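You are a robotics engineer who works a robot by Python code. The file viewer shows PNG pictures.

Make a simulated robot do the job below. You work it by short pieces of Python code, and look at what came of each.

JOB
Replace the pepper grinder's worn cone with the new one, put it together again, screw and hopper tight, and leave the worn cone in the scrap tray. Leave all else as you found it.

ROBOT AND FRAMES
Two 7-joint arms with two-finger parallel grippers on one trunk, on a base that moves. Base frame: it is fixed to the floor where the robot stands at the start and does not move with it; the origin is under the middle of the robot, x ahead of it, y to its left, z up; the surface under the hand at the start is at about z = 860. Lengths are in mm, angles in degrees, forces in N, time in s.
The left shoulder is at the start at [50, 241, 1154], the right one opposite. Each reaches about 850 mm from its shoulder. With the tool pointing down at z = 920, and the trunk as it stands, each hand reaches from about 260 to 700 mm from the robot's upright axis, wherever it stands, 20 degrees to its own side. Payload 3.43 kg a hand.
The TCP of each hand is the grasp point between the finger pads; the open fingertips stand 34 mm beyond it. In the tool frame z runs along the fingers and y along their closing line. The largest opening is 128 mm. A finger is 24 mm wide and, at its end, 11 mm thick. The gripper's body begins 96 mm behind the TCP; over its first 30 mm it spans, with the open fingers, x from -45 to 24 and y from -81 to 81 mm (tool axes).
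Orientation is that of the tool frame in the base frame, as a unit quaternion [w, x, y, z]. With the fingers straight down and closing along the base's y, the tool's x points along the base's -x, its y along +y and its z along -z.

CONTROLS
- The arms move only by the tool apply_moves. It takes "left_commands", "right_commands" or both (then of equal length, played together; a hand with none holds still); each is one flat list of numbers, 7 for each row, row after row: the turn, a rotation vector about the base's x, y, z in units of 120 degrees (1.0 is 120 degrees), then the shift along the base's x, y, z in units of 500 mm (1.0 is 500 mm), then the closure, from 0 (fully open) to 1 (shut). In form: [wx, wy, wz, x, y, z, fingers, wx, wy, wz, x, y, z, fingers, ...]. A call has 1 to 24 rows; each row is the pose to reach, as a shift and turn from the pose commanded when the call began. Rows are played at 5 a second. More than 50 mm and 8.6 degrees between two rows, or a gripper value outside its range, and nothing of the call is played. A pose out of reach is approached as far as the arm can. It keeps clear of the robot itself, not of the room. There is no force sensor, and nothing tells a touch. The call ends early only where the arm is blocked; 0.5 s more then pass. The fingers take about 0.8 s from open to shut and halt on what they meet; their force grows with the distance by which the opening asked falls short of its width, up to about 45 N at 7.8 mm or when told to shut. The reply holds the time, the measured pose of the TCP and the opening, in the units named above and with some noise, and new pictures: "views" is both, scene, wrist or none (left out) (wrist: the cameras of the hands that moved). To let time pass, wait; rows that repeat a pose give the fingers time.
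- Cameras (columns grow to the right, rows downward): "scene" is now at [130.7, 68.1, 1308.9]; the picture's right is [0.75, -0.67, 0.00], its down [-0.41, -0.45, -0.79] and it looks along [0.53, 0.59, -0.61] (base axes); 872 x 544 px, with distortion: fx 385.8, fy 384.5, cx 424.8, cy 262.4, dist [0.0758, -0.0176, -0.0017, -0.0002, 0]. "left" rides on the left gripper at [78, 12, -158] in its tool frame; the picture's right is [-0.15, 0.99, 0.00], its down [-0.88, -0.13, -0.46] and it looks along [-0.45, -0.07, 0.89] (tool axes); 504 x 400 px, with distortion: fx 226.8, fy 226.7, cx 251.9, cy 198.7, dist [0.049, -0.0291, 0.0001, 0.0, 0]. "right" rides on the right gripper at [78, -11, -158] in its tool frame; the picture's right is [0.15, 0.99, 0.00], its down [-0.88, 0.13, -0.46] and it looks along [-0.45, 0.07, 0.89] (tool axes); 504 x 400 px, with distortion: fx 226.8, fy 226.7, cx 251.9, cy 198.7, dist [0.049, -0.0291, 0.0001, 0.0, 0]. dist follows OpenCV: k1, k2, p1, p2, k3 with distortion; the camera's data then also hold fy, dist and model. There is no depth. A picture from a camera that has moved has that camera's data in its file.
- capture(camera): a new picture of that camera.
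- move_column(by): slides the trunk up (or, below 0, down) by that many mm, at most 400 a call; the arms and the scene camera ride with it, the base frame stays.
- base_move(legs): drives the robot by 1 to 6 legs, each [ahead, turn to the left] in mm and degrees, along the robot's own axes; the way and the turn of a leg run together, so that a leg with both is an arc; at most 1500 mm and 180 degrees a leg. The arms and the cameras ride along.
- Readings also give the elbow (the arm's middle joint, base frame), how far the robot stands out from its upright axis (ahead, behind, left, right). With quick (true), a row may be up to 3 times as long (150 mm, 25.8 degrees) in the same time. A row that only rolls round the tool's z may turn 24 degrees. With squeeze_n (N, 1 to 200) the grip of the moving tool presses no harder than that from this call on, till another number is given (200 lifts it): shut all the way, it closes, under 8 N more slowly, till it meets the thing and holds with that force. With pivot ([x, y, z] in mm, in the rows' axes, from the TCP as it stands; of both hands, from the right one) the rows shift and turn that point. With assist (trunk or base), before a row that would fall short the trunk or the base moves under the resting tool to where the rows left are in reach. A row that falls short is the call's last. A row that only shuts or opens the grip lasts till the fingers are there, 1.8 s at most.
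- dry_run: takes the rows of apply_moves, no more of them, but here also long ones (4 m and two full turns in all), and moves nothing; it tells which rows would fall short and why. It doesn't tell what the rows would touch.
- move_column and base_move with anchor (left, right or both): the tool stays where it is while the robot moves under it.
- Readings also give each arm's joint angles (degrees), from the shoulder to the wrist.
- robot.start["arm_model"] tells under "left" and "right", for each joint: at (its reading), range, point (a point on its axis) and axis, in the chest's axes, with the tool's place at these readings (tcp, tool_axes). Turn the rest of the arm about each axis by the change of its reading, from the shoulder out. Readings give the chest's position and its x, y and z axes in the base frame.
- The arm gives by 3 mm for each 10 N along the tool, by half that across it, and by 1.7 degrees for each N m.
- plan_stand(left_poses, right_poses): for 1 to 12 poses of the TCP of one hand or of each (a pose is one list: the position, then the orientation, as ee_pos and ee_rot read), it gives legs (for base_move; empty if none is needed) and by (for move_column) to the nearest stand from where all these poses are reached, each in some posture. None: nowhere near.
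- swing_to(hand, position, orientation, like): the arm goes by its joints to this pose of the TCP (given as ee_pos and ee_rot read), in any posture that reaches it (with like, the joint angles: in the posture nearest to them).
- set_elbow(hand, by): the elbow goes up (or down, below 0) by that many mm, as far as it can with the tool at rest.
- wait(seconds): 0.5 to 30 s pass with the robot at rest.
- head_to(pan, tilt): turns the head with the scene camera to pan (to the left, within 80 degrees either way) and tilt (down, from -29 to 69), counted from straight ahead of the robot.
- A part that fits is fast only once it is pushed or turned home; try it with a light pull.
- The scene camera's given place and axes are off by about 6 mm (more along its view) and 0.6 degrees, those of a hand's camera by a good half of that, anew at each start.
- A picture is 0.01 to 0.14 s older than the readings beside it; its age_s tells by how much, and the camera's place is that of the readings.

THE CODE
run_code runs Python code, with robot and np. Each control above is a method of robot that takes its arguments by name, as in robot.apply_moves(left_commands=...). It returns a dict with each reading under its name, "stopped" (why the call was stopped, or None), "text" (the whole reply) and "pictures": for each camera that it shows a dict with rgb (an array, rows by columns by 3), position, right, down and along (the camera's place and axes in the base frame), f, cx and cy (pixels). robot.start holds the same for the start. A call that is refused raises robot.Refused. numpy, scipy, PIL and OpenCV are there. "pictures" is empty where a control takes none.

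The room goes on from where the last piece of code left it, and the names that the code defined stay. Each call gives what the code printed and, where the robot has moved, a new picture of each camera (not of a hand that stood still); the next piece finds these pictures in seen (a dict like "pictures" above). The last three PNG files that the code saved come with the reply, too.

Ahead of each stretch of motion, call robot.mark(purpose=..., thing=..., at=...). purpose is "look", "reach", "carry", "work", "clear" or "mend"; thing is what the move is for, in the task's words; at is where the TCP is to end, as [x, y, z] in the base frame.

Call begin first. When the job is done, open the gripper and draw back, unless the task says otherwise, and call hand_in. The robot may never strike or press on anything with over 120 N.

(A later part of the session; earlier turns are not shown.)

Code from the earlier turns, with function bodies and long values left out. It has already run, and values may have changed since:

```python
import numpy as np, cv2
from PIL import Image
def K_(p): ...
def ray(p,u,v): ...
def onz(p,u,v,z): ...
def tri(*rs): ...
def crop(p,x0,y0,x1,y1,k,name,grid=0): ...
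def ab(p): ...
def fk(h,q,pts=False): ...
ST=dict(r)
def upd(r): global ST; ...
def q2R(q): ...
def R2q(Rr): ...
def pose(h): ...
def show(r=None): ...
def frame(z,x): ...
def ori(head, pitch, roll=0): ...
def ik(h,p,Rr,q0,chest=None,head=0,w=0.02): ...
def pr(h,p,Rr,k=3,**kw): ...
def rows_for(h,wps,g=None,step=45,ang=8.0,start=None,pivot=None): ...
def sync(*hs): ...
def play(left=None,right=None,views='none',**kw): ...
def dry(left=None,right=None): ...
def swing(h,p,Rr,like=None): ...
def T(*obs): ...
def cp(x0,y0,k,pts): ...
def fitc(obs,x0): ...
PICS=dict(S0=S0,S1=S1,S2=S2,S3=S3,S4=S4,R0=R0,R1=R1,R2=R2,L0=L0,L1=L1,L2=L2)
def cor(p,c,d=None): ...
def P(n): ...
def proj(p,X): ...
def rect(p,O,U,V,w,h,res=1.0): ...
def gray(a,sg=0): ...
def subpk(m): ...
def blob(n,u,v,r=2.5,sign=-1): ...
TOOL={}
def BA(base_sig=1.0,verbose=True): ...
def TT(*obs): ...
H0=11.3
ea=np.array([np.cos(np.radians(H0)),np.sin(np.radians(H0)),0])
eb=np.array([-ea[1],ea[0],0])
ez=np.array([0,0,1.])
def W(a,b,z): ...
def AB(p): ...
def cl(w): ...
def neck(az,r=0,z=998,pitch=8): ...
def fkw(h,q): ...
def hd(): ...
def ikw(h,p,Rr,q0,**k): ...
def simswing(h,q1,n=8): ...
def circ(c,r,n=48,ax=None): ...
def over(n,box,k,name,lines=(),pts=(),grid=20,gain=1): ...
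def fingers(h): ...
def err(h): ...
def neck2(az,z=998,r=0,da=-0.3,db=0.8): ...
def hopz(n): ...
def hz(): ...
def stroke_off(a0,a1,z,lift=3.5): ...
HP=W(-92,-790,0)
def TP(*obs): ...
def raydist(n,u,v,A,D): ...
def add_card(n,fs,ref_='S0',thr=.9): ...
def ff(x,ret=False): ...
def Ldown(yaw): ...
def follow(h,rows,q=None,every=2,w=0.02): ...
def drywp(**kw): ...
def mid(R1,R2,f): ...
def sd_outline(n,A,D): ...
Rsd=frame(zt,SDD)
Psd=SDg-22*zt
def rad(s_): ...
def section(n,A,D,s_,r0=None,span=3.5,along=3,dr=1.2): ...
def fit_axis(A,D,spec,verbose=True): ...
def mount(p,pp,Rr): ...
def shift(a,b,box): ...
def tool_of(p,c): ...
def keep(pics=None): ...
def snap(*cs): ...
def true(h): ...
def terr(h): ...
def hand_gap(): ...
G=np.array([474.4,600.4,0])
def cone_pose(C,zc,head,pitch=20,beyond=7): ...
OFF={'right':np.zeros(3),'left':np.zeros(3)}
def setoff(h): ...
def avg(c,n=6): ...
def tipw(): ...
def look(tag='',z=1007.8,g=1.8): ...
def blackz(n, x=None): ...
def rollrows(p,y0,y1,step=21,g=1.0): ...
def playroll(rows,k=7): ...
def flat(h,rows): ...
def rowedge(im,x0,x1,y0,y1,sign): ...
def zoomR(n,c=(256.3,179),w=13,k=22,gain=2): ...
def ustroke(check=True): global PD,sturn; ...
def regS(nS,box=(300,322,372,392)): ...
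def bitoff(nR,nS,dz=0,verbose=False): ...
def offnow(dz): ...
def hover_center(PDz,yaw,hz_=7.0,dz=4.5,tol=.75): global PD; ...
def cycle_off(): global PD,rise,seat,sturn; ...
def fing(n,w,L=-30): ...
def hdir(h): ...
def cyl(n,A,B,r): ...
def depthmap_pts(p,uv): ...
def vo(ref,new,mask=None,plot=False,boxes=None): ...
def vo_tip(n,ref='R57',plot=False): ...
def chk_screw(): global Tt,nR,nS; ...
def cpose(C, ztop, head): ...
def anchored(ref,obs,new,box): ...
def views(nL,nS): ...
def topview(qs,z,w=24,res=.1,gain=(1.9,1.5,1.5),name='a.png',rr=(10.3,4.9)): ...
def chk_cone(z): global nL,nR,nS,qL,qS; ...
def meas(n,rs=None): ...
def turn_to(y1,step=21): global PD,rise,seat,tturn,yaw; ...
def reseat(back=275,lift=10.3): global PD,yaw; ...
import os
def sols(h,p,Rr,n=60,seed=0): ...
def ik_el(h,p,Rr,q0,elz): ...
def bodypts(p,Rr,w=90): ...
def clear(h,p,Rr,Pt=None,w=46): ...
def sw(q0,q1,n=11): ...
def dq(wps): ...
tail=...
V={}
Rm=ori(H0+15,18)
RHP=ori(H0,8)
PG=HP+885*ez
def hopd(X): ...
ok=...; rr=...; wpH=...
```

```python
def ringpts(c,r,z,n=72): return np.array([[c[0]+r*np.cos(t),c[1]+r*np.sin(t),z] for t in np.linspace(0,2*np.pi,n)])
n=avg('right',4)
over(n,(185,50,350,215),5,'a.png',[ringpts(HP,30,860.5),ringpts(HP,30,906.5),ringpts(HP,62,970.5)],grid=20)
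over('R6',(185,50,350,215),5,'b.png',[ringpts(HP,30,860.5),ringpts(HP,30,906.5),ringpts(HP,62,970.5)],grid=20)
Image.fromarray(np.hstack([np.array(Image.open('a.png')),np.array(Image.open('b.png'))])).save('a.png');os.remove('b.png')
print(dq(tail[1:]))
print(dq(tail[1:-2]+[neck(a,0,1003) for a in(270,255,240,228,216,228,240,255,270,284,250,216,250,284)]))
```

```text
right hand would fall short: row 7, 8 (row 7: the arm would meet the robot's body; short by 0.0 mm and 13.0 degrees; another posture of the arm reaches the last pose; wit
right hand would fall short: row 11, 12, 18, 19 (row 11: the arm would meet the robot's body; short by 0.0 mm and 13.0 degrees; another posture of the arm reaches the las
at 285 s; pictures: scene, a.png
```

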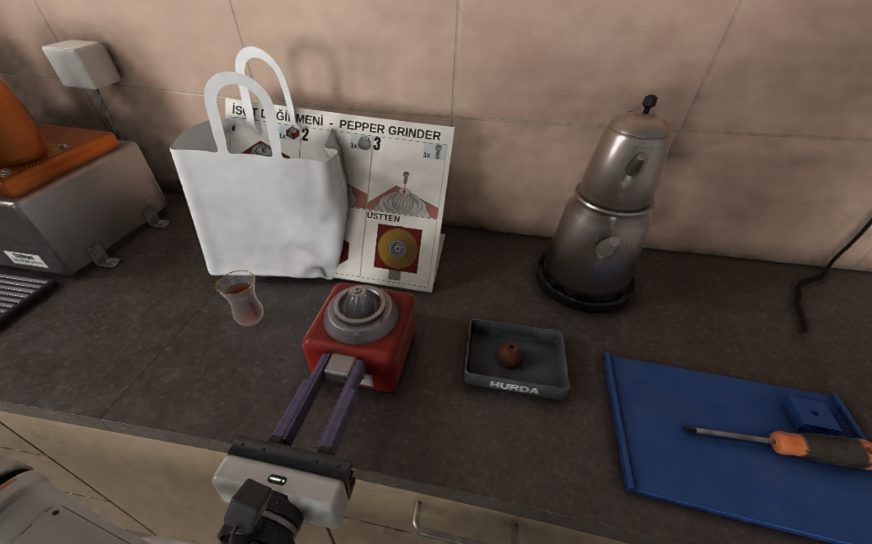

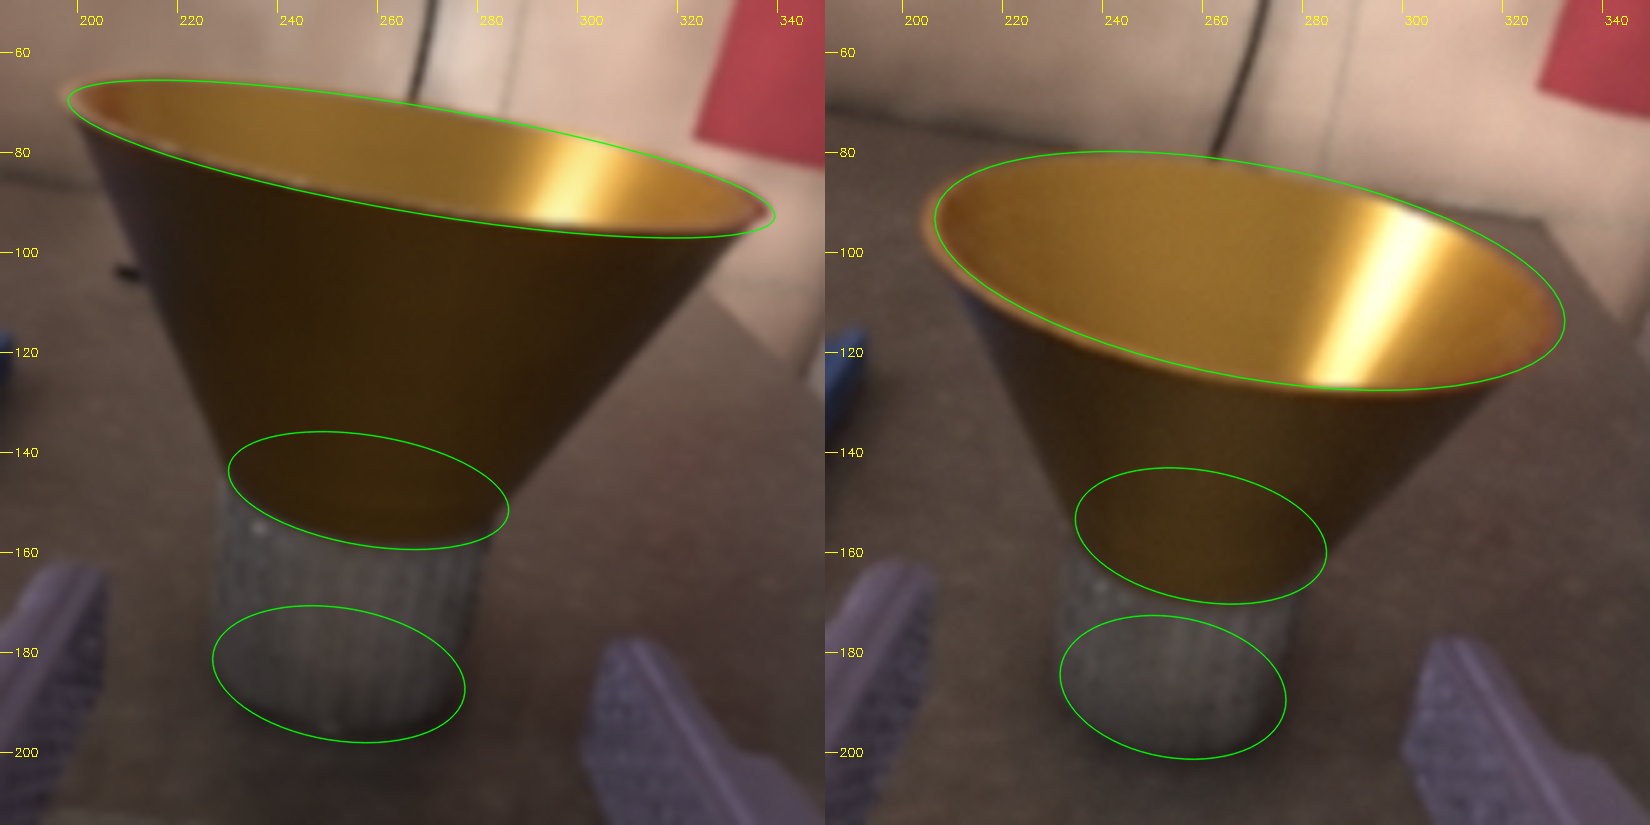

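```python
PG=np.array([538.3,-191.6,885.5])
strokes=[neck(a,0,1003) for a in(284,250,216,250,284,250,216,250,284)]
good=[]
for zc in(1060,1100,1130,1160):
  for h1,h2 in((15,60),(35,80),(50,90)):
    for pt in(8,):
        wps=[(PG,RHP),(PG+65*ez,RHP),(W(-50,-450,zc),ori(H0+h1,pt)),(W(-15,-200,zc),ori(H0+h2,pt)),neck(284,0,1058)]+strokes
        t=dq(wps);print(zc,h1,h2,pt,t[:120])
        if 'every' in t: good.append((zc,h1,h2,pt))
print(good)
```

```text
1060 15 60 8 every row is in reach
1060 35 80 8 right hand would fall short: row 8, 9 (row 8: the arm would meet the robot's body; short by 0.0 mm and 13.0 degrees; ano
1060 50 90 8 right hand would fall short: row 8, 9 (row 8: the arm would meet the robot's body; short by 0.0 mm and 13.0 degrees; ano
1100 15 60 8 every row is in reach
1100 35 80 8 right hand would fall short: row 8, 9 (row 8: the arm would meet the robot's body; short by 0.0 mm and 13.0 degrees; ano
1100 50 90 8 right hand would fall short: row 4, 5, 6, 7, 8, 9, 10, 11, 12, 13, 14 (row 4: joint 1, 2 at its end (1 is at the shoulde
1130 15 60 8 right hand would fall short: row 3 (row 3: joint 4 at its end (1 is at the shoulder); short by 23.0 mm and 1.0 degrees; 
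1130 35 80 8 right hand would fall short: row 8, 9 (row 8: the arm would meet the robot's body; short by 0.0 mm and 13.0 degrees; ano
1130 50 90 8 right hand would fall short: row 5, 6, 7, 8, 9, 10, 11, 12, 13, 14 (row 5: joint 1, 2 at its end (1 is at the shoulder);
1160 15 60 8 right hand would fall short: row 3, 4 (row 3: joint 4 at its end (1 is at the shoulder); short by 46.0 mm and 2.0 degree
1160 35 80 8 right hand would fall short: row 5, 6, 7, 8, 9, 10, 11, 12, 13, 14 (row 5: joint 1, 2 at its end (1 is at the shoulder);
1160 50 90 8 right hand would fall short: row 5, 6, 7, 8, 9, 10, 11, 12, 13, 14 (row 5: joint 1, 2 at its end (1 is at the shoulder);
[(1060, 15, 60, 8), (1100, 15, 60, 8)]
at 285 s; pictures: scene
```

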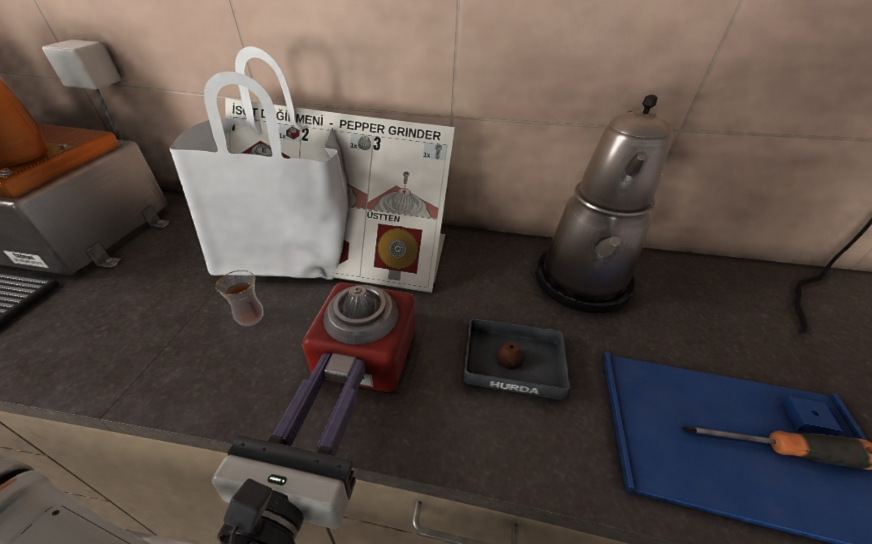

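```python
robot.mark(purpose='reach',thing='hopper',at=[float(x) for x in PG])
rr=rows_for('right',[(W(-135,-789.3,888),RHP,cl(86),1),(PG-10*ea,RHP,cl(80),1),(PG,RHP,cl(72),1),(PG,RHP,1.0,1)])
r=play(right=rr);show();print(terr('right'))
n=avg('right',4);print(n,np.round(TOOL[n][0],1))
Image.fromarray(np.hstack([crop(PICS[m],120,0,400,260,3,'a.png',20) for m in('R5',n)])).save('a.png')
```

```text
t 287.4 stopped None
left [371.2, 580.0, 937.6] z [ 0.98  0.19 -0.05] x [0.05 0.01 1.  ] w 35.8 q [47.4, 47.8, -115.8, 127.2, -56.1, -96.9, -69.6] elb [118.5, 806.8, 1074.2]
right [539.8, -190.9, 883.7] z [ 0.97  0.19 -0.14] x [0.13 0.03 0.99] w 56.6 q [54.2, 84.2, -122.9, 78.1, -90.7, -60.6, 8.1] elb [190.9, -198.7, 1190.5]
base [2.9, 318.0, 11.3] out [462.0, 280.0, 527.0, 670.0] chest [3.7, 320.7, 1226.0] [-396.0, 5.0]
(array([ 1. ,  1.1, -0.4]), array([ 0.05, -0.29, -0.32]), 56.6)
R128 [ 539.1 -190.3  885.1]
at 287 s; pictures: scene, right, a.png
```

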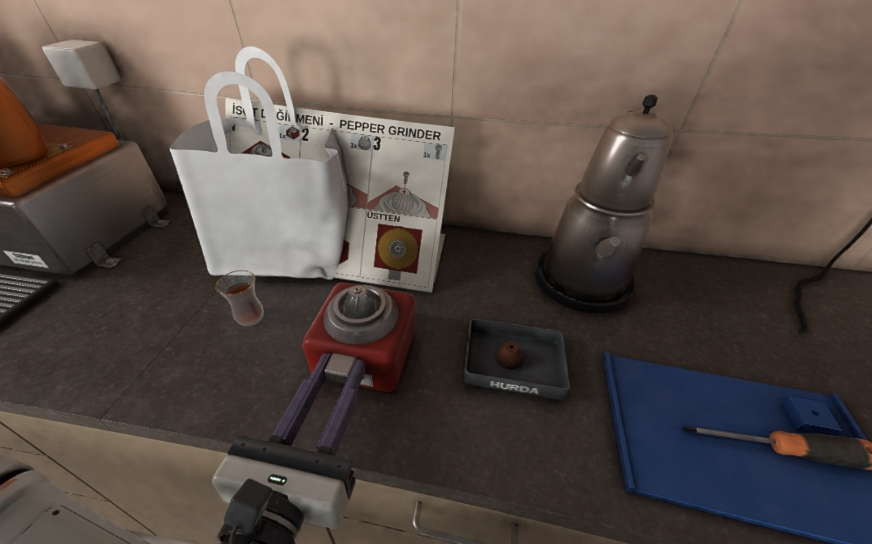

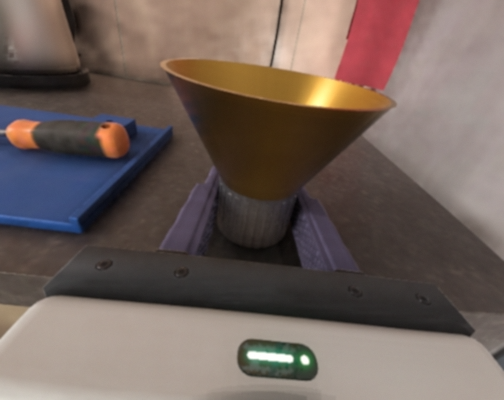

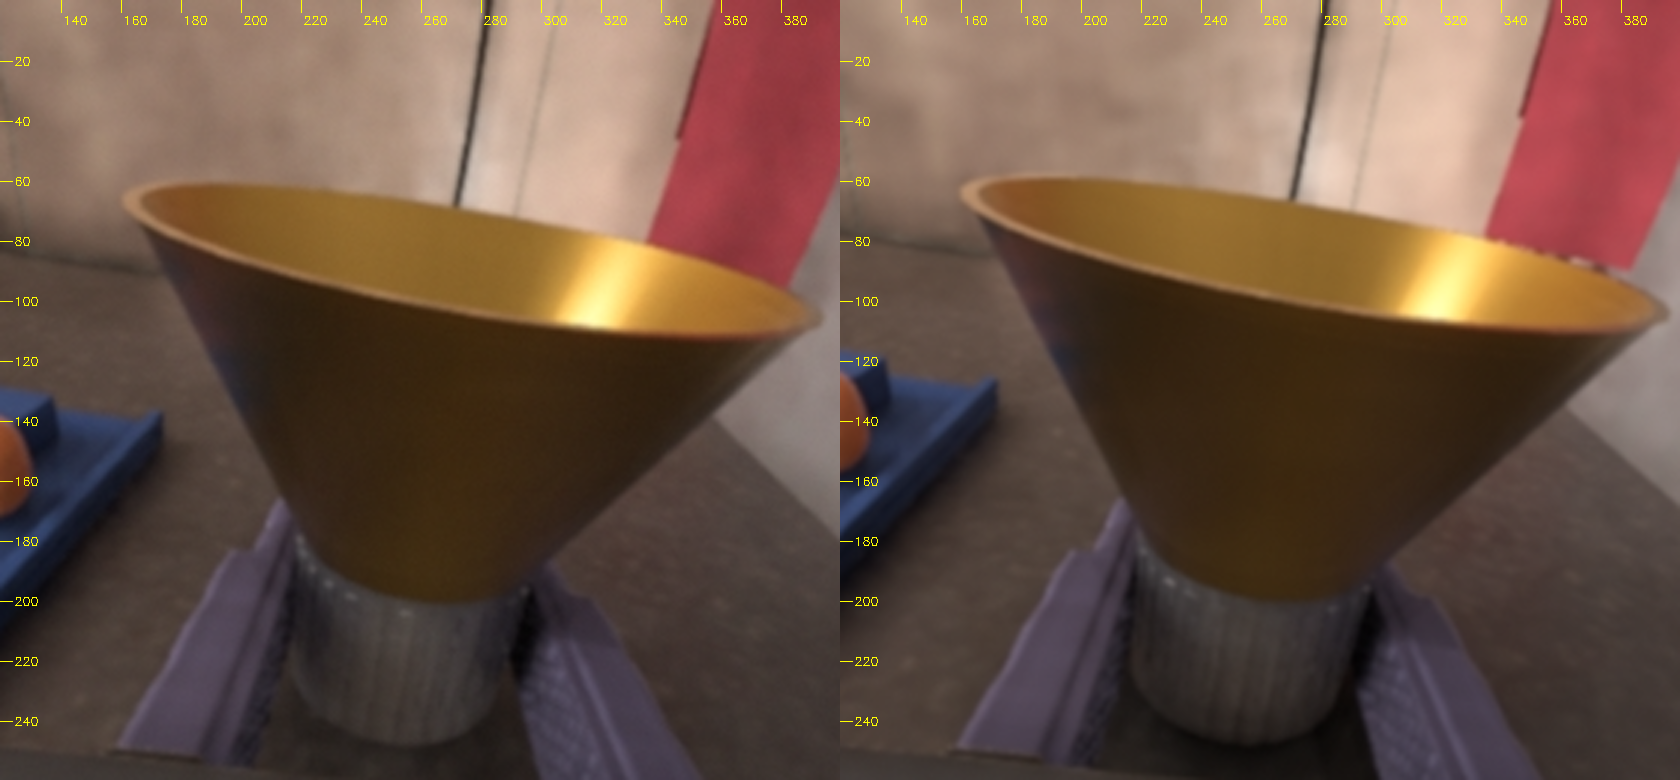

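```python
OF=np.array(OFF['right']);print(OF)
def neckc(az,z,off=None):
    p_,R_=neck(az,0,z);return p_-(OF if off is None else off),R_
ok=False
for zc,h1,h2 in((1070,15,60),(1060,15,60),(1080,12,55),(1070,10,50)):
    wps=[(PG+45*ez,RHP,1.0),(PG+85*ez+35*eb,RHP,1.0),(W(-50,-450,zc),ori(H0+h1,8),1.0),(W(-15,-200,zc),ori(H0+h2,8),1.0),(W(-3,-45,1060),ori(H0+95,8),1.0),(*neckc(284,1046),1.0)]
    rr=rows_for('right',wps,step=49.5,ang=8.5)
    t1=dq(wps+strokes);t2=dq(rr[1::2]+[rr[-1]]+strokes[:6]);print(len(rr),t1,t2)
    if 'every' in t1 and 'every' in t2: ok=True;break
if ok and 'every' in dry(right=rr):
    robot.mark(purpose='carry',thing='hopper',at=[float(x) for x in W(0,0,1002)])
    r=play(right=rr);show();print(terr('right'),terr('left'));k=snap();print(k);print(dq(strokes))
```

```text
[-0.45  1.24  0.  ]
23 every row is in reach every row is in reach
every row is in reach
t 292.5 stopped None
left [371.2, 580.0, 937.6] z [ 0.98  0.19 -0.05] x [0.05 0.01 1.  ] w 35.8 q [47.6, 48.0, -115.7, 127.8, -55.9, -97.1, -70.0] elb [115.2, 811.3, 1070.2]
right [475.3, 599.4, 1044.4] z [-0.42  0.9  -0.14] x [-0.06  0.12  0.99] w 56.6 q [67.6, 1.8, -73.2, 46.2, -33.3, 61.3, -90.9] elb [380.3, 157.2, 1108.9]
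base [2.9, 317.9, 11.3] out [614.0, 280.0, 528.0, 303.0] chest [3.7, 319.7, 1223.6] [-396.0, 5.0]
(array([1.2, 1.1, 0.2]), array([ 0.11,  0.06, -0.42]), 56.6) (array([-0.5,  2.7, -2.1]), array([ 0.13, -0.03, -0.19]), 35.8)
{'S': 'S121', 'L': 'L56', 'R': 'R129'}
every row is in reach
at 292 s; pictures: scene, right
```

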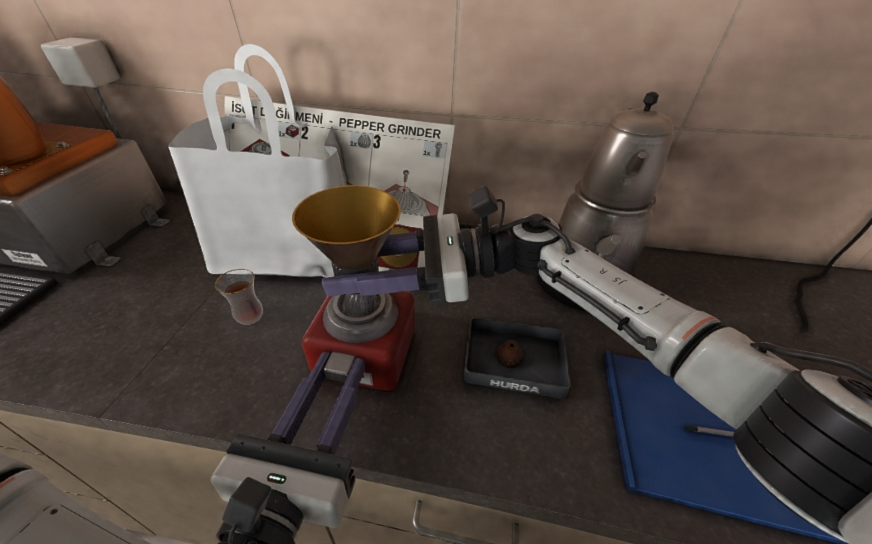

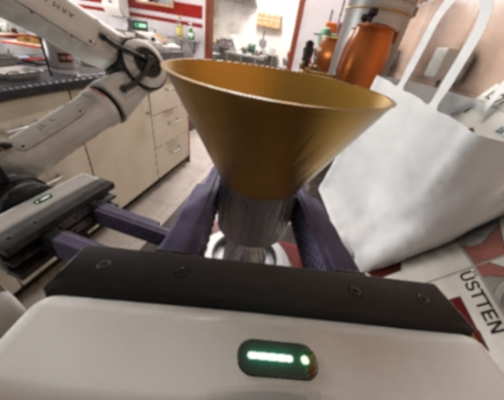

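```python
def trio(zb,c=None,names=None,fn='a.png',lines=True):
    c=G if c is None else c
    nL,nR,nS=names or (avg('left',6),avg('right',4),avg('scene',4))
    L=[ringpts(c,30,zb),ringpts(c,30,zb+46),ringpts(c,62,zb+110),ringpts(G,30.4,980),ringpts(G,37,980)] if lines else []
    ims=[]
    for n,box,k,g in((nL,(175,20,320,165),5,2.2),(nR,(185,160,330,275),5,1.3),(nS,(285,180,415,350),4,1.6)):
        over(n,box,k,'t.png',L,grid=20,gain=g);a=np.array(Image.open('t.png'));ims.append(np.pad(a,((0,725-a.shape[0]),(0,0),(0,0))))
    os.remove('t.png');Image.fromarray(np.hstack(ims)).save(fn);return nL,nR,nS
N=trio(1046-24.6);trio(1021,names=N,fn='b.png',lines=False);print(N)
```

```text
('L57', 'R130', 'S122')
at 292 s; pictures: a.png, b.png
```

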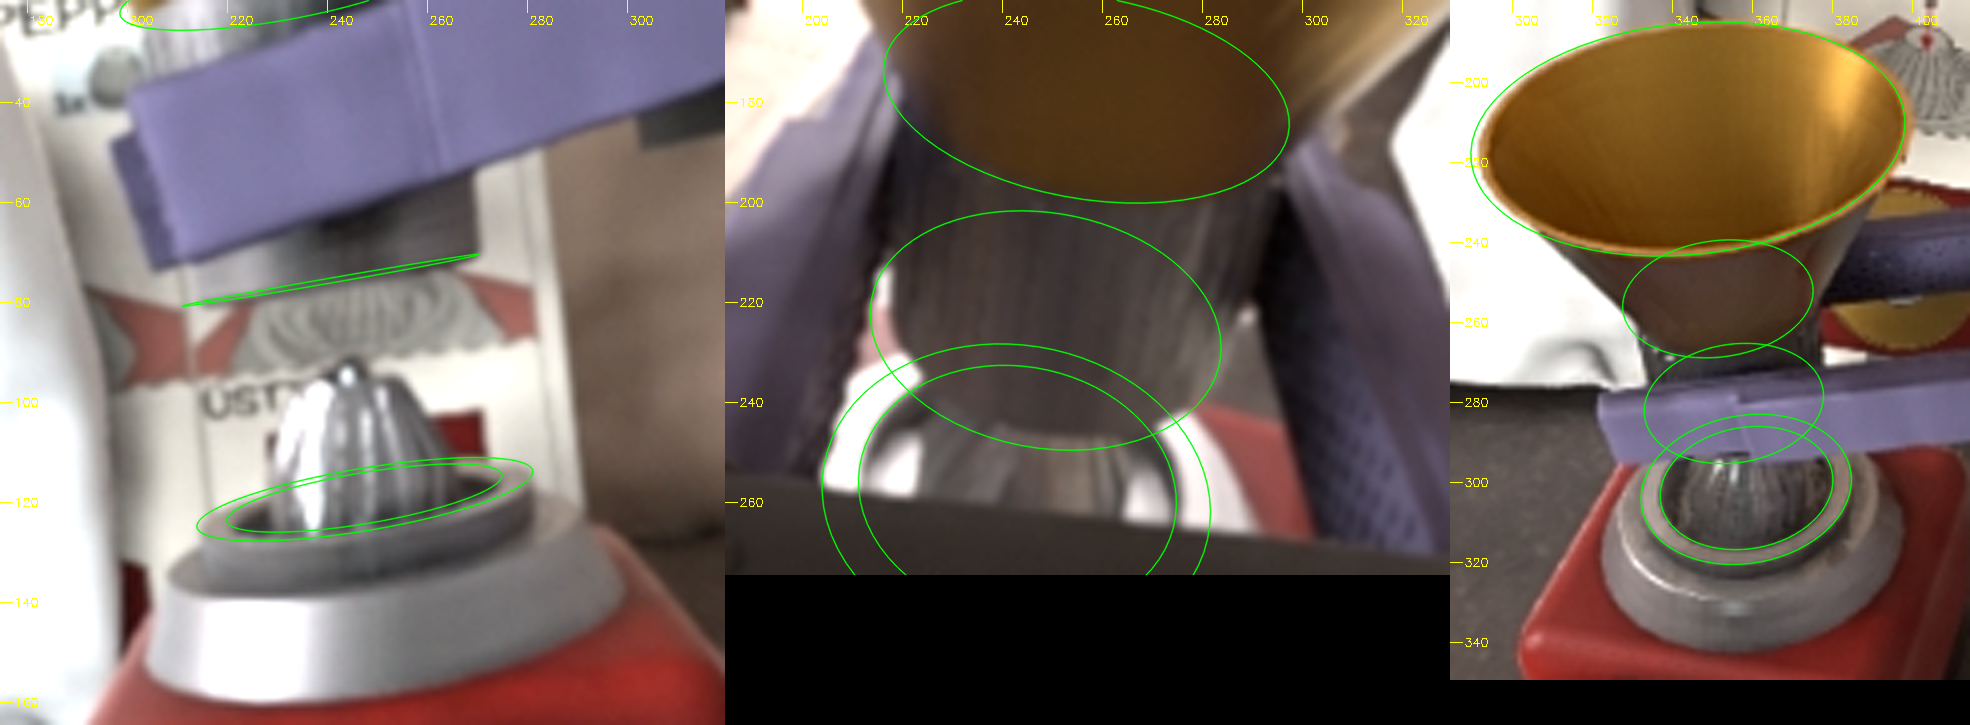

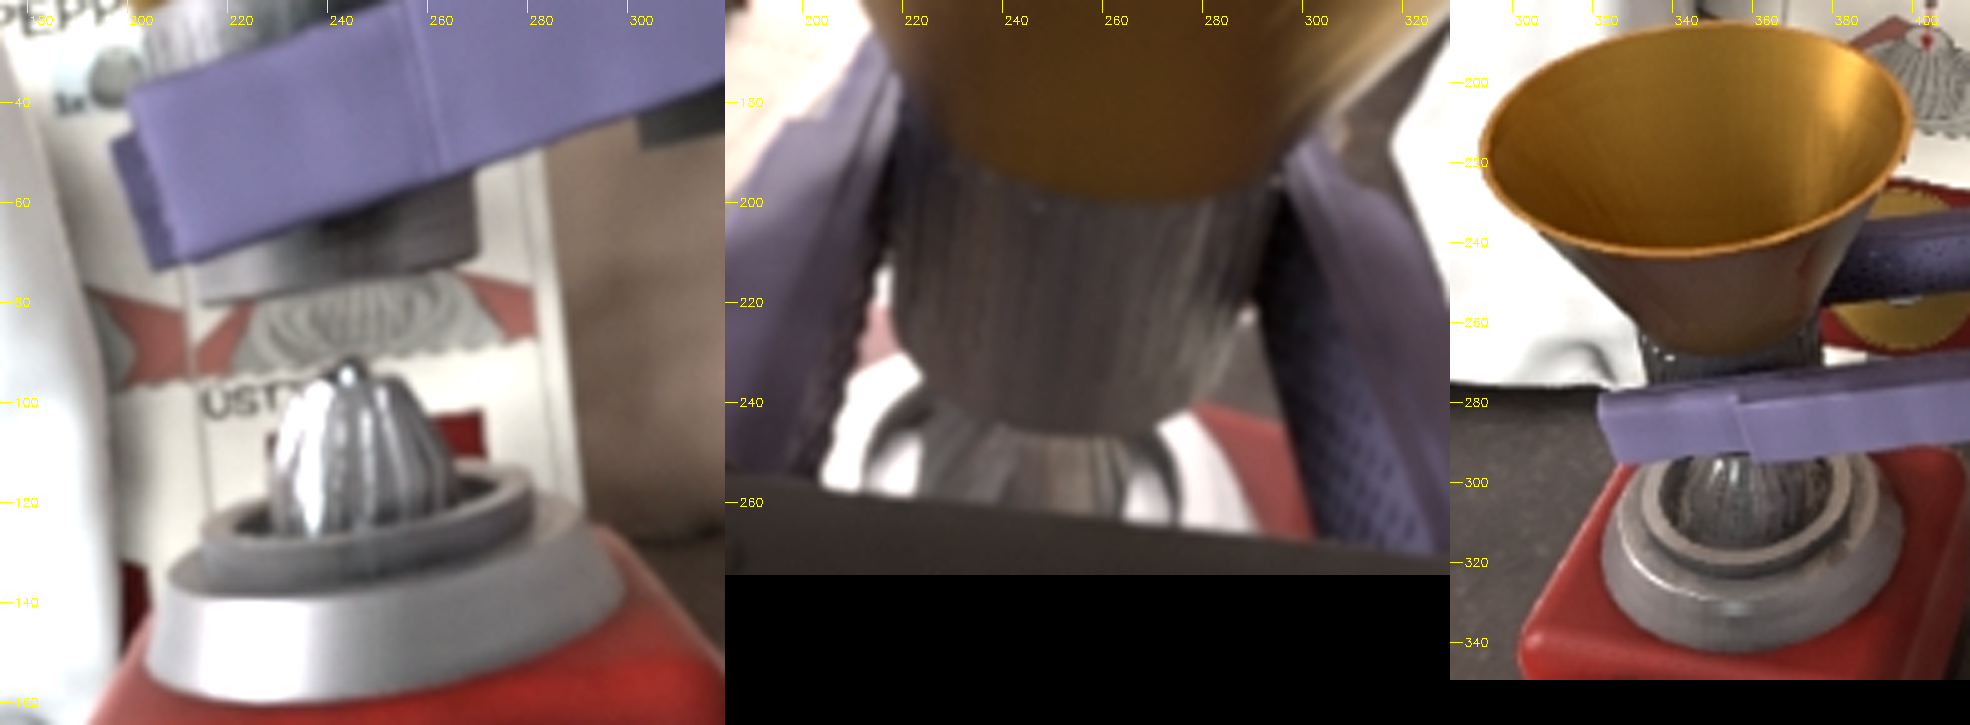

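```python
DX=-1.5*ea
def nk(az,z): 
    p_,R_=neckc(az,z);return p_+DX,R_
r=play(right=rows_for('right',[(*nk(284,1030),1.0,1),(*nk(284,1016),1.0,1),(*nk(284,1010),1.0,1)]))
print(terr('right'),terr('left'))
N=trio(1010-24.6);trio(1021,names=N,fn='b.png',lines=False);print(N)
```

```text
(array([2.2, 1.4, 0.9]), array([ 0.15,  0.02, -0.52]), 56.6) (array([-0.5,  2.7, -2.1]), array([ 0.13, -0.03, -0.19]), 35.8)
('L58', 'R131', 'S123')
at 294 s; pictures: scene, right, a.png, b.png
```

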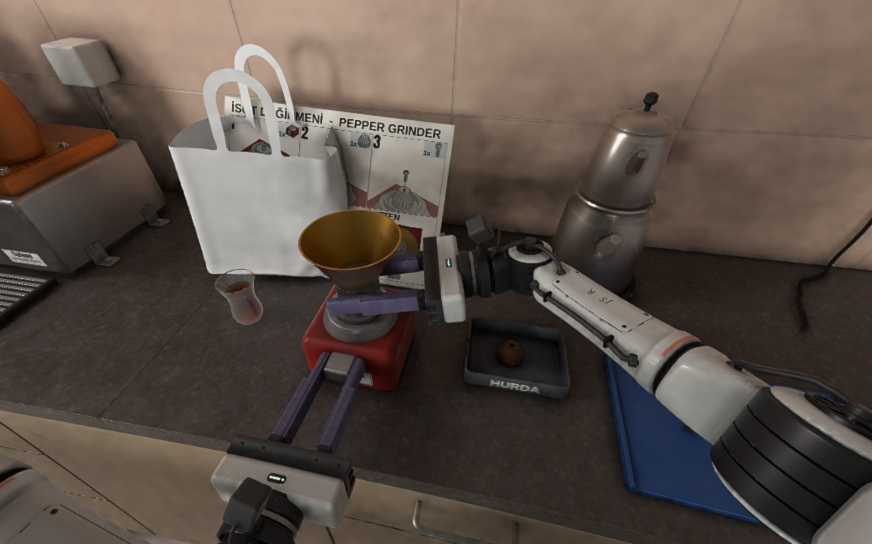

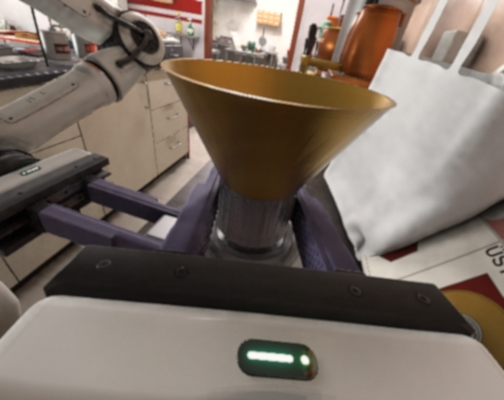

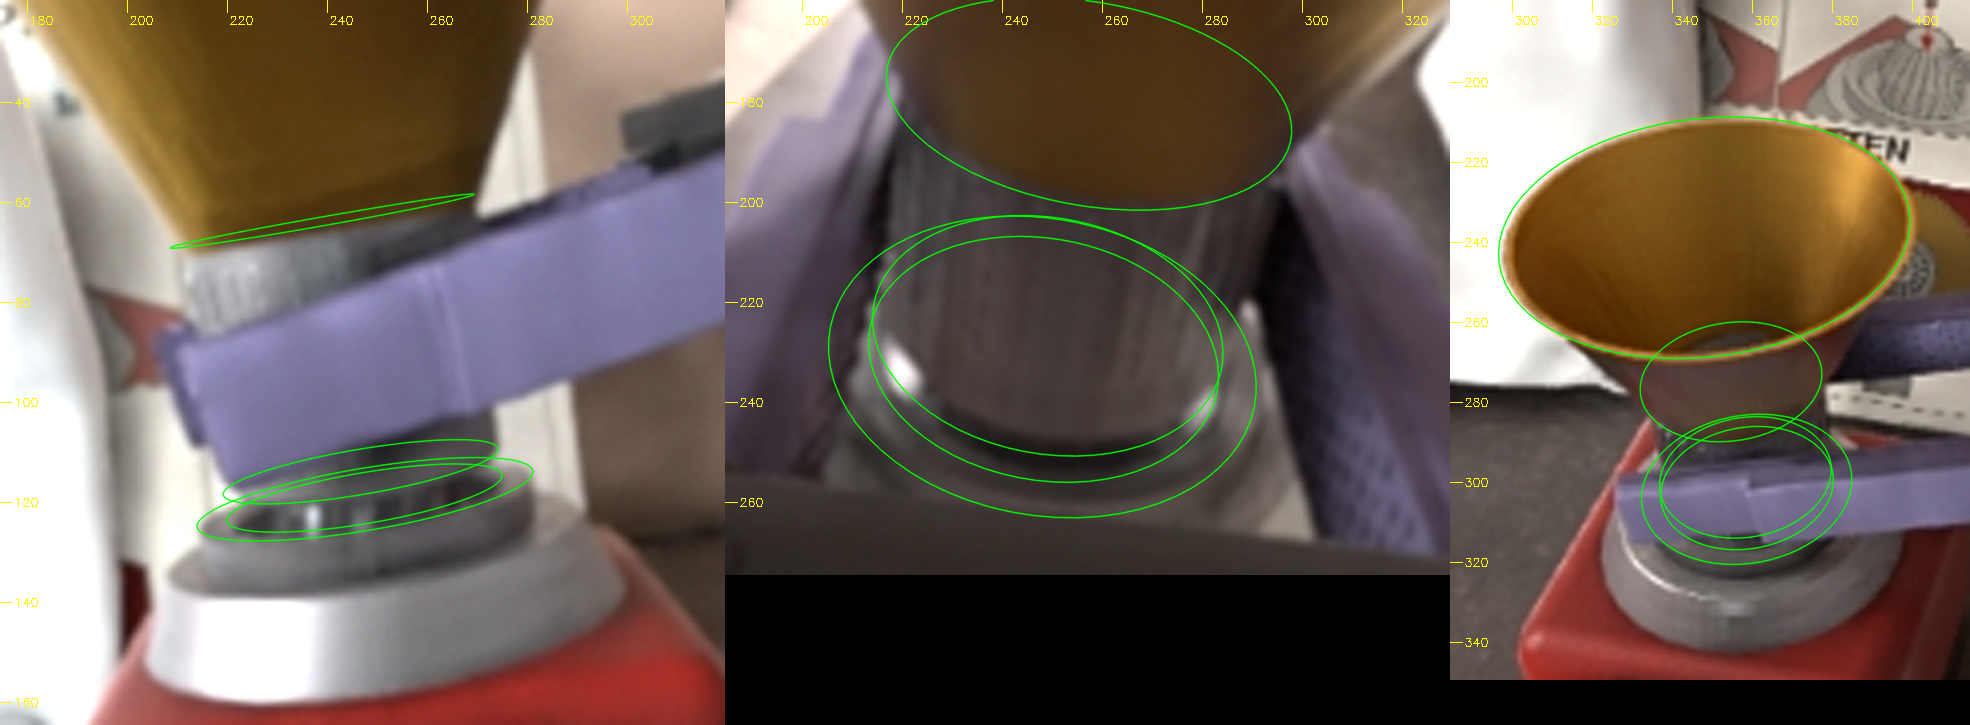

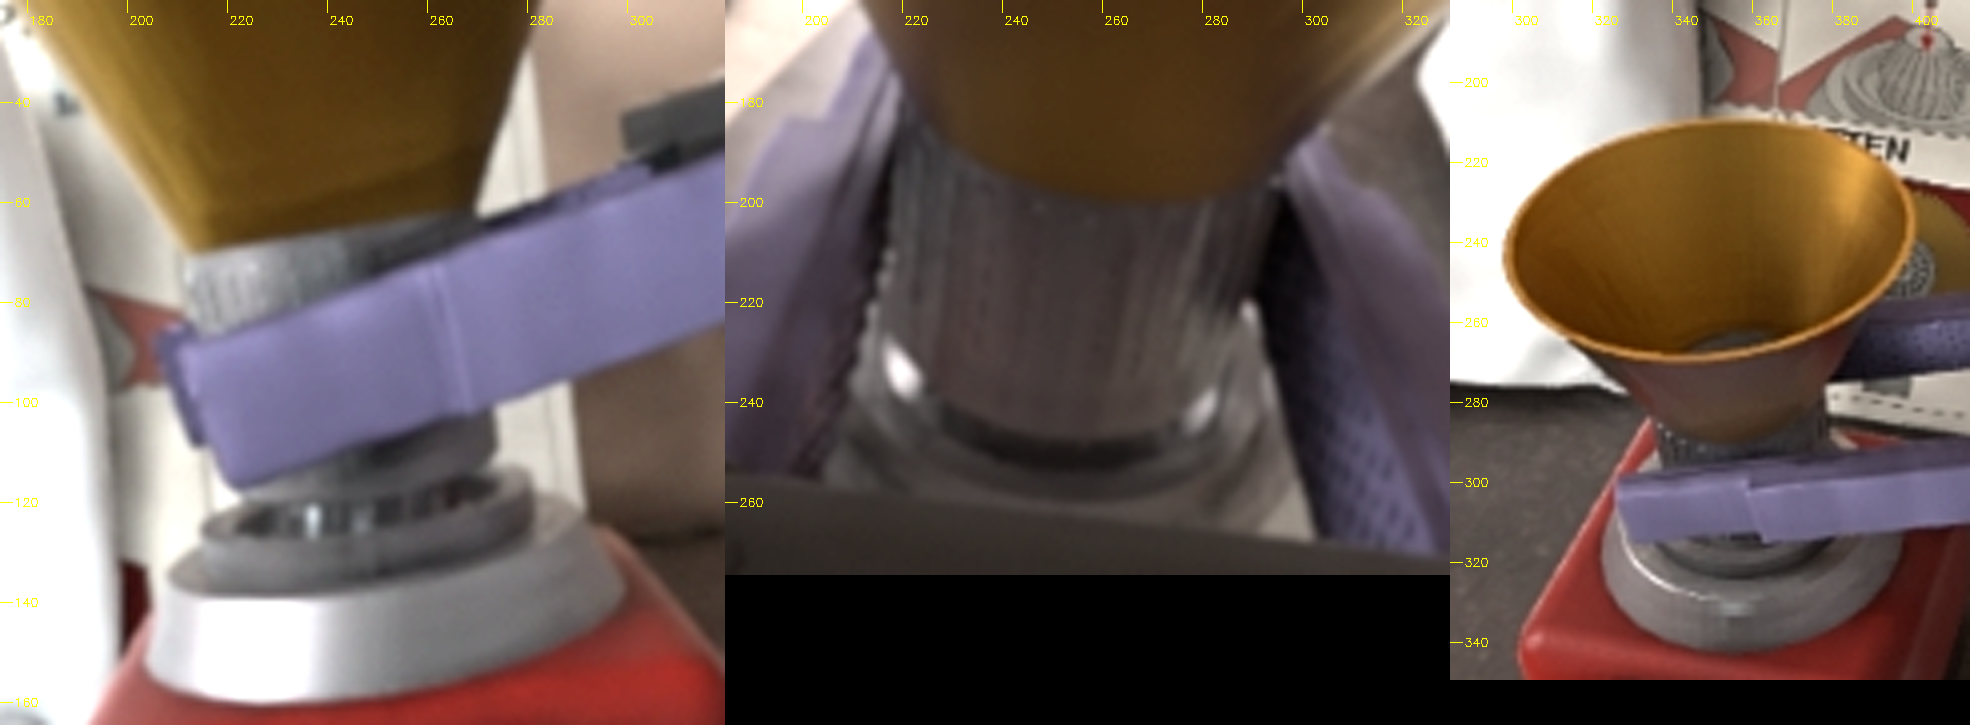

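```python
def hzz(n=4,lo=1008,hi=1036):
    nL=avg('left',n);p=P(nL);g=p['rgb'].astype(np.float32);y=(g[...,0]-g[...,2])/(g.sum(2)+10);out=[]
    for az in np.arange(135,200,4):
        zs=np.arange(lo,hi,.1);X=np.array([W(29.5*np.cos(np.radians(az)),29.5*np.sin(np.radians(az)),z) for z in zs]);uv=proj(p,X).astype(np.float32)
        v=cv2.remap(y,uv[None,:,0],uv[None,:,1],cv2.INTER_LINEAR)[0];v=np.convolve(v,np.ones(9)/9,'same');d=np.diff(v[10:-10]);d=np.convolve(d,np.hanning(15),'same')
        out.append(zs[10+d.argmax()])
    return round(float(np.median(out)),2)
print('before',hzz())
for n in('L4','L5','L6','Ltmp'): print(n,np.median(hopz(n)))
r=play(right=rows_for('right',[(*nk(284,1005),1.0,1),(*nk(284,1001.5),1.0,1),(*nk(284,999),1.0,1)]))
print(terr('right'),terr('left'),'hz',hzz())
N=trio(1002-24.6,lines=False);print(N)
```

```text
before 1029.8
L4 1018.7000000000024
L5 1020.2000000000028
L6 1023.7000000000036
Ltmp 1027.7000000000044
(array([-0.5,  3.3,  3.1]), array([ 0.12, -0.06, -0.39]), 56.3) (array([-0.6,  2.7, -2.1]), array([ 0.11, -0.04, -0.2 ]), 35.8) hz 1021.6
('L61', 'R132', 'S124')
at 295 s; pictures: scene, right, a.png
```

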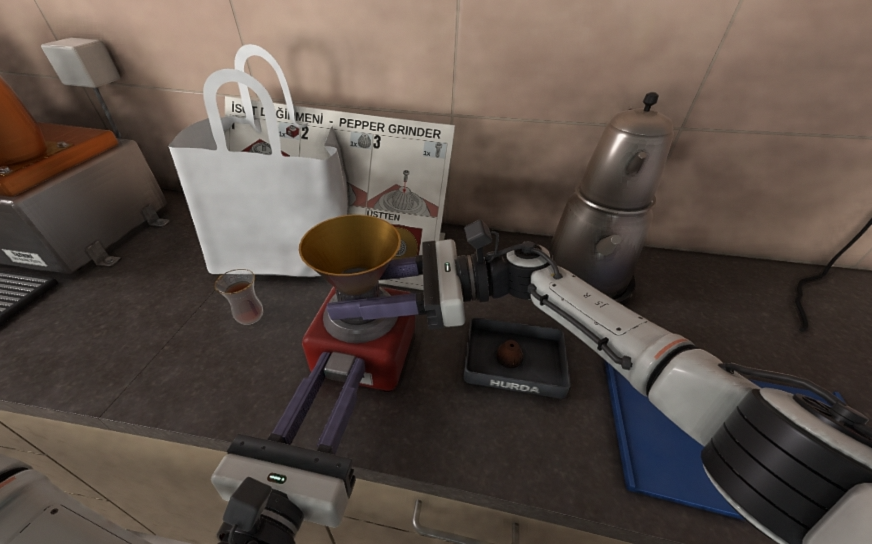

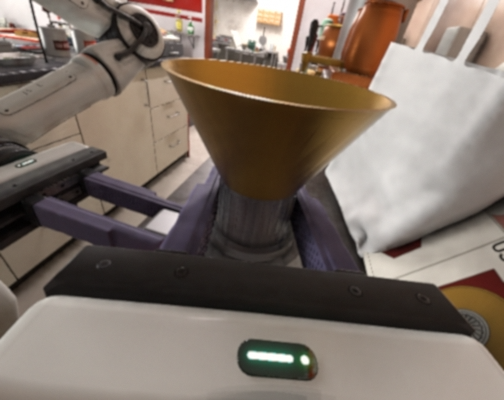

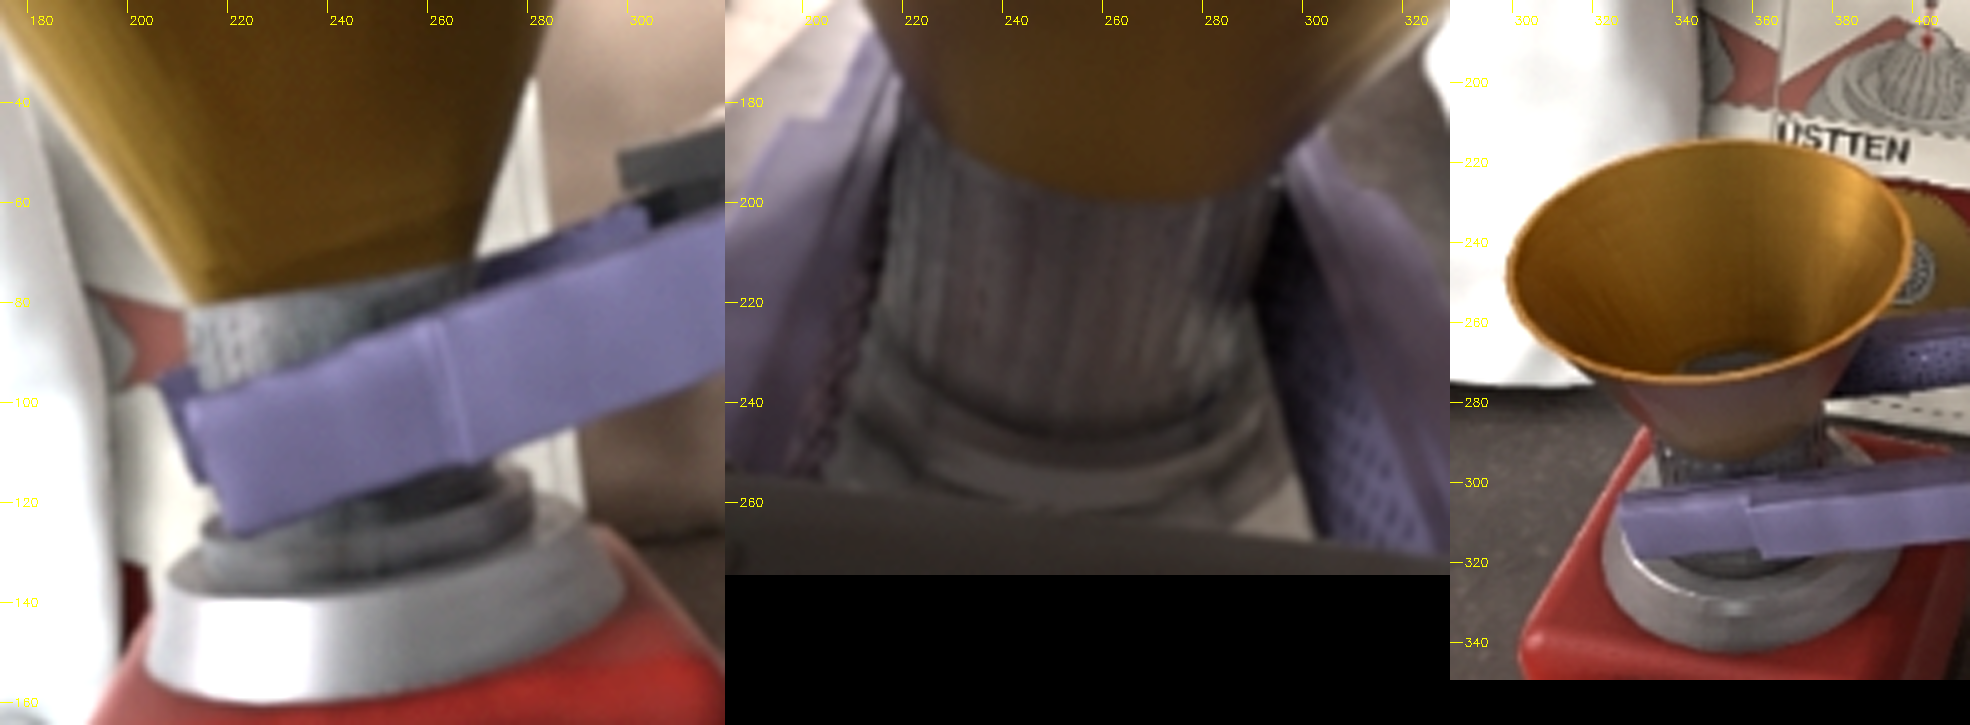

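```python
def arc(a0,a1,z0,z1,g,step=8.5):
    n=int(np.ceil(abs(a1-a0)/step-1e-6));return [(*nk(a0+(a1-a0)*i/n,z0+(z1-z0)*i/n),g) for i in range(1,n+1)]
DX=-0.8*ea
robot.mark(purpose='work',thing='hopper',at=[float(x) for x in W(0,0,1000)])
rr=arc(284,216,999,998.5,1.0)
if 'every' in dry(right=rr):
    r=play(right=rr);hturn=68
    print(r['t'],terr('right'),terr('left'),'hz',hzz(),ST['right_joint angles'])
    N=trio(1002-24.6,lines=False);print(N)
```

```text
every row is in reach
297.1 (array([0.3, 1.5, 2.4]), array([-0.13, -0.12, -0.16]), 56.5) (array([-0.5,  2.7, -2.1]), array([ 0.11, -0.05, -0.21]), 35.8) hz 1021.1 [63.7, 5.4, -98.7, 94.7, -23.0, -56.7, -85.7]
('L63', 'R133', 'S125')
at 297 s; pictures: scene, right, a.png
```

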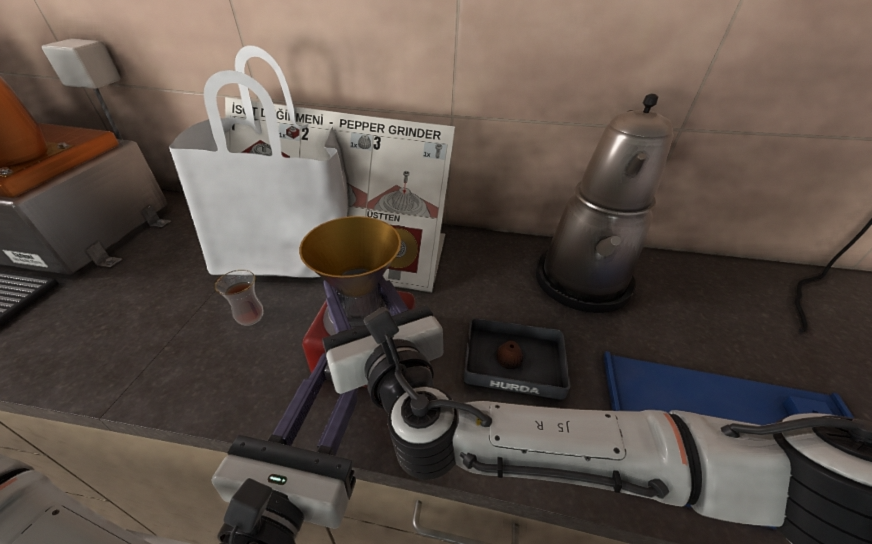

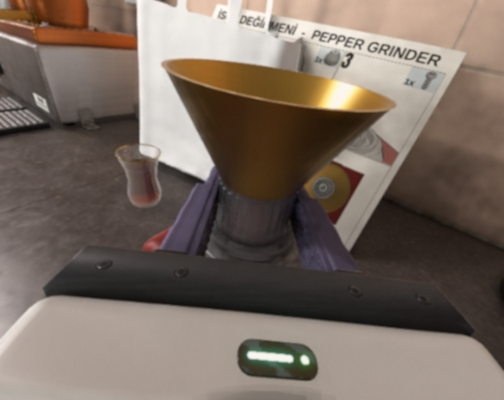

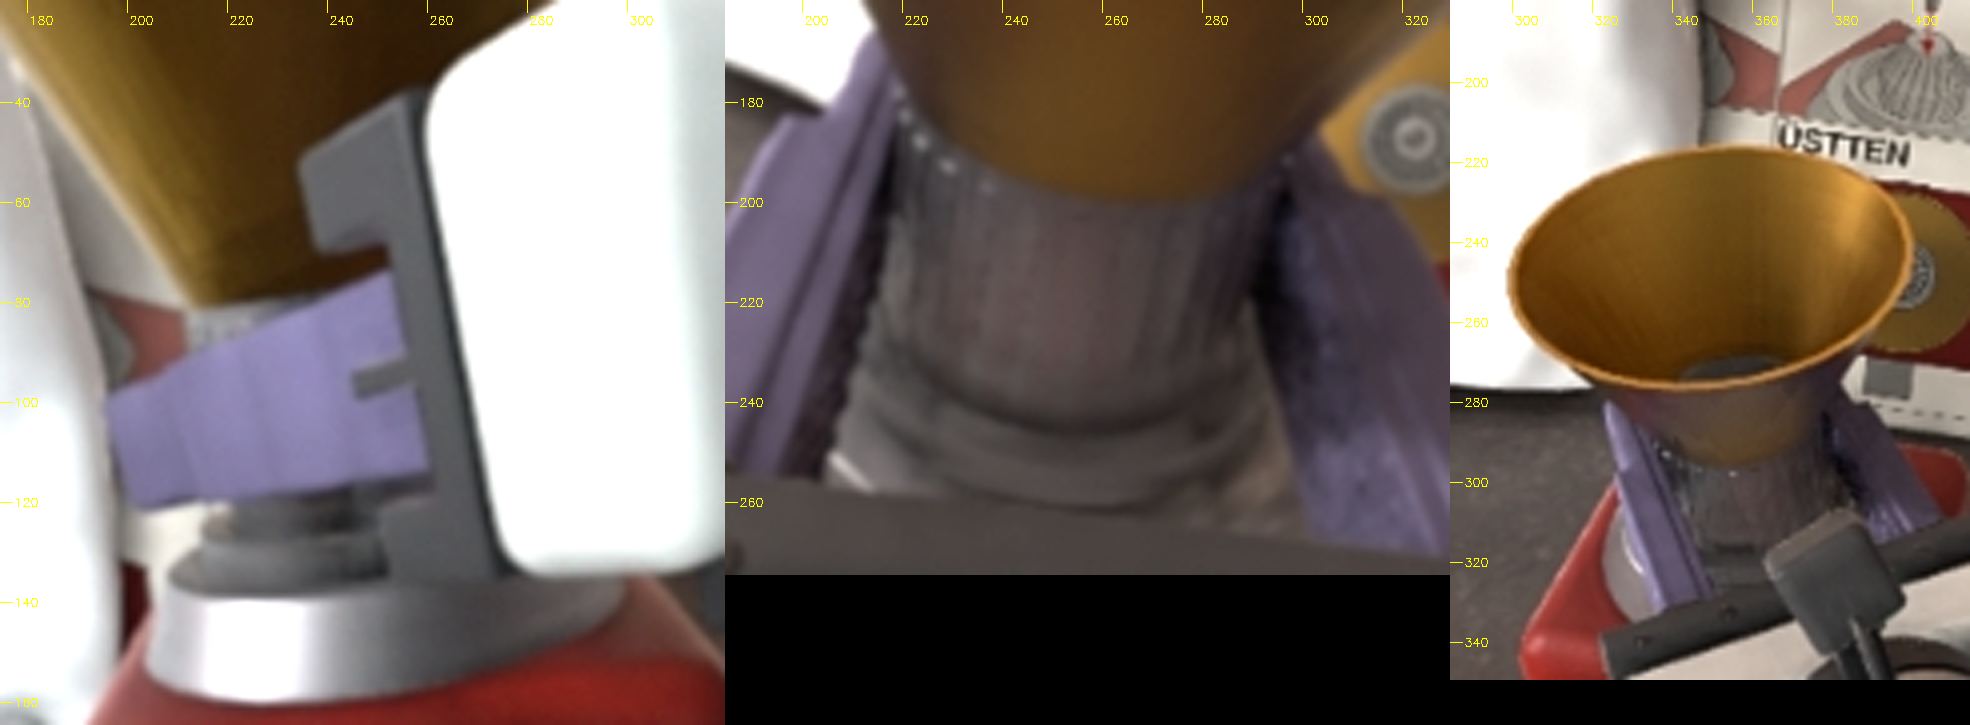

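```python
def stroke_on(a0=284,a1=216,z=1001,az_now=216):
    global hturn
    rows=[(*nk(az_now,z),cl(74))]+arc(az_now,a0,z,z,cl(74))+[(*nk(a0,z),1.0)]+arc(a0,a1,z-.6,z-1.4,1.0)
    r=play(right=rows);hturn+=a0-a1
    e=terr('right');h=hzz();print(hturn,r['t'],e,'L',terr('left')[1],'hz',h,np.round(ST['right_joint angles']),r['stopped'])
    return e[1][2],h,r['stopped']
hprev=1021.1
for i in range(5):
    lag,h,st=stroke_on()
    if st or lag>0.35 or h>hprev-0.15: break
    hprev=h
N=trio(1002-24.6,lines=False);print(N)
```

```text
136 301.9 (array([-0.2,  1.2,  1.1]), array([-0.06, -0.08, -0.24]), 56.5) L [ 0.12 -0.06 -0.19] hz 1020.6 [  67.    5. -102.   95.  -22.  -58.  -82.] None
204 306.7 (array([0.4, 1.2, 1.7]), array([-0.04, -0.19, -0.35]), 56.5) L [ 0.12 -0.08 -0.19] hz 1020.0 [  72.    3. -108.   95.  -20.  -60.  -76.] None
272 311.8 (array([0.7, 0.7, 0.8]), array([ 0.24, -0.23, -0.2 ]), 56.5) L [ 0.12 -0.1  -0.18] hz 1019.5 [  74.    2. -110.   95.  -20.  -61.  -73.] None
340 317.3 (array([0.3, 1.1, 1.5]), array([ 0.17, -0.37, -0.32]), 56.5) L [ 0.12 -0.11 -0.17] hz 1019.2 [  79.    1. -115.   95.  -18.  -63.  -67.] None
408 323.4 (array([1.3, 0.5, 1.6]), array([-0.14, -0.09, -0.38]), 56.5) L [ 0.11 -0.1  -0.18] hz 1018.7 [  65.    5. -101.   95.  -23.  -58.  -84.] None
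('L69', 'R134', 'S126')
at 323 s; pictures: scene, a.png
```

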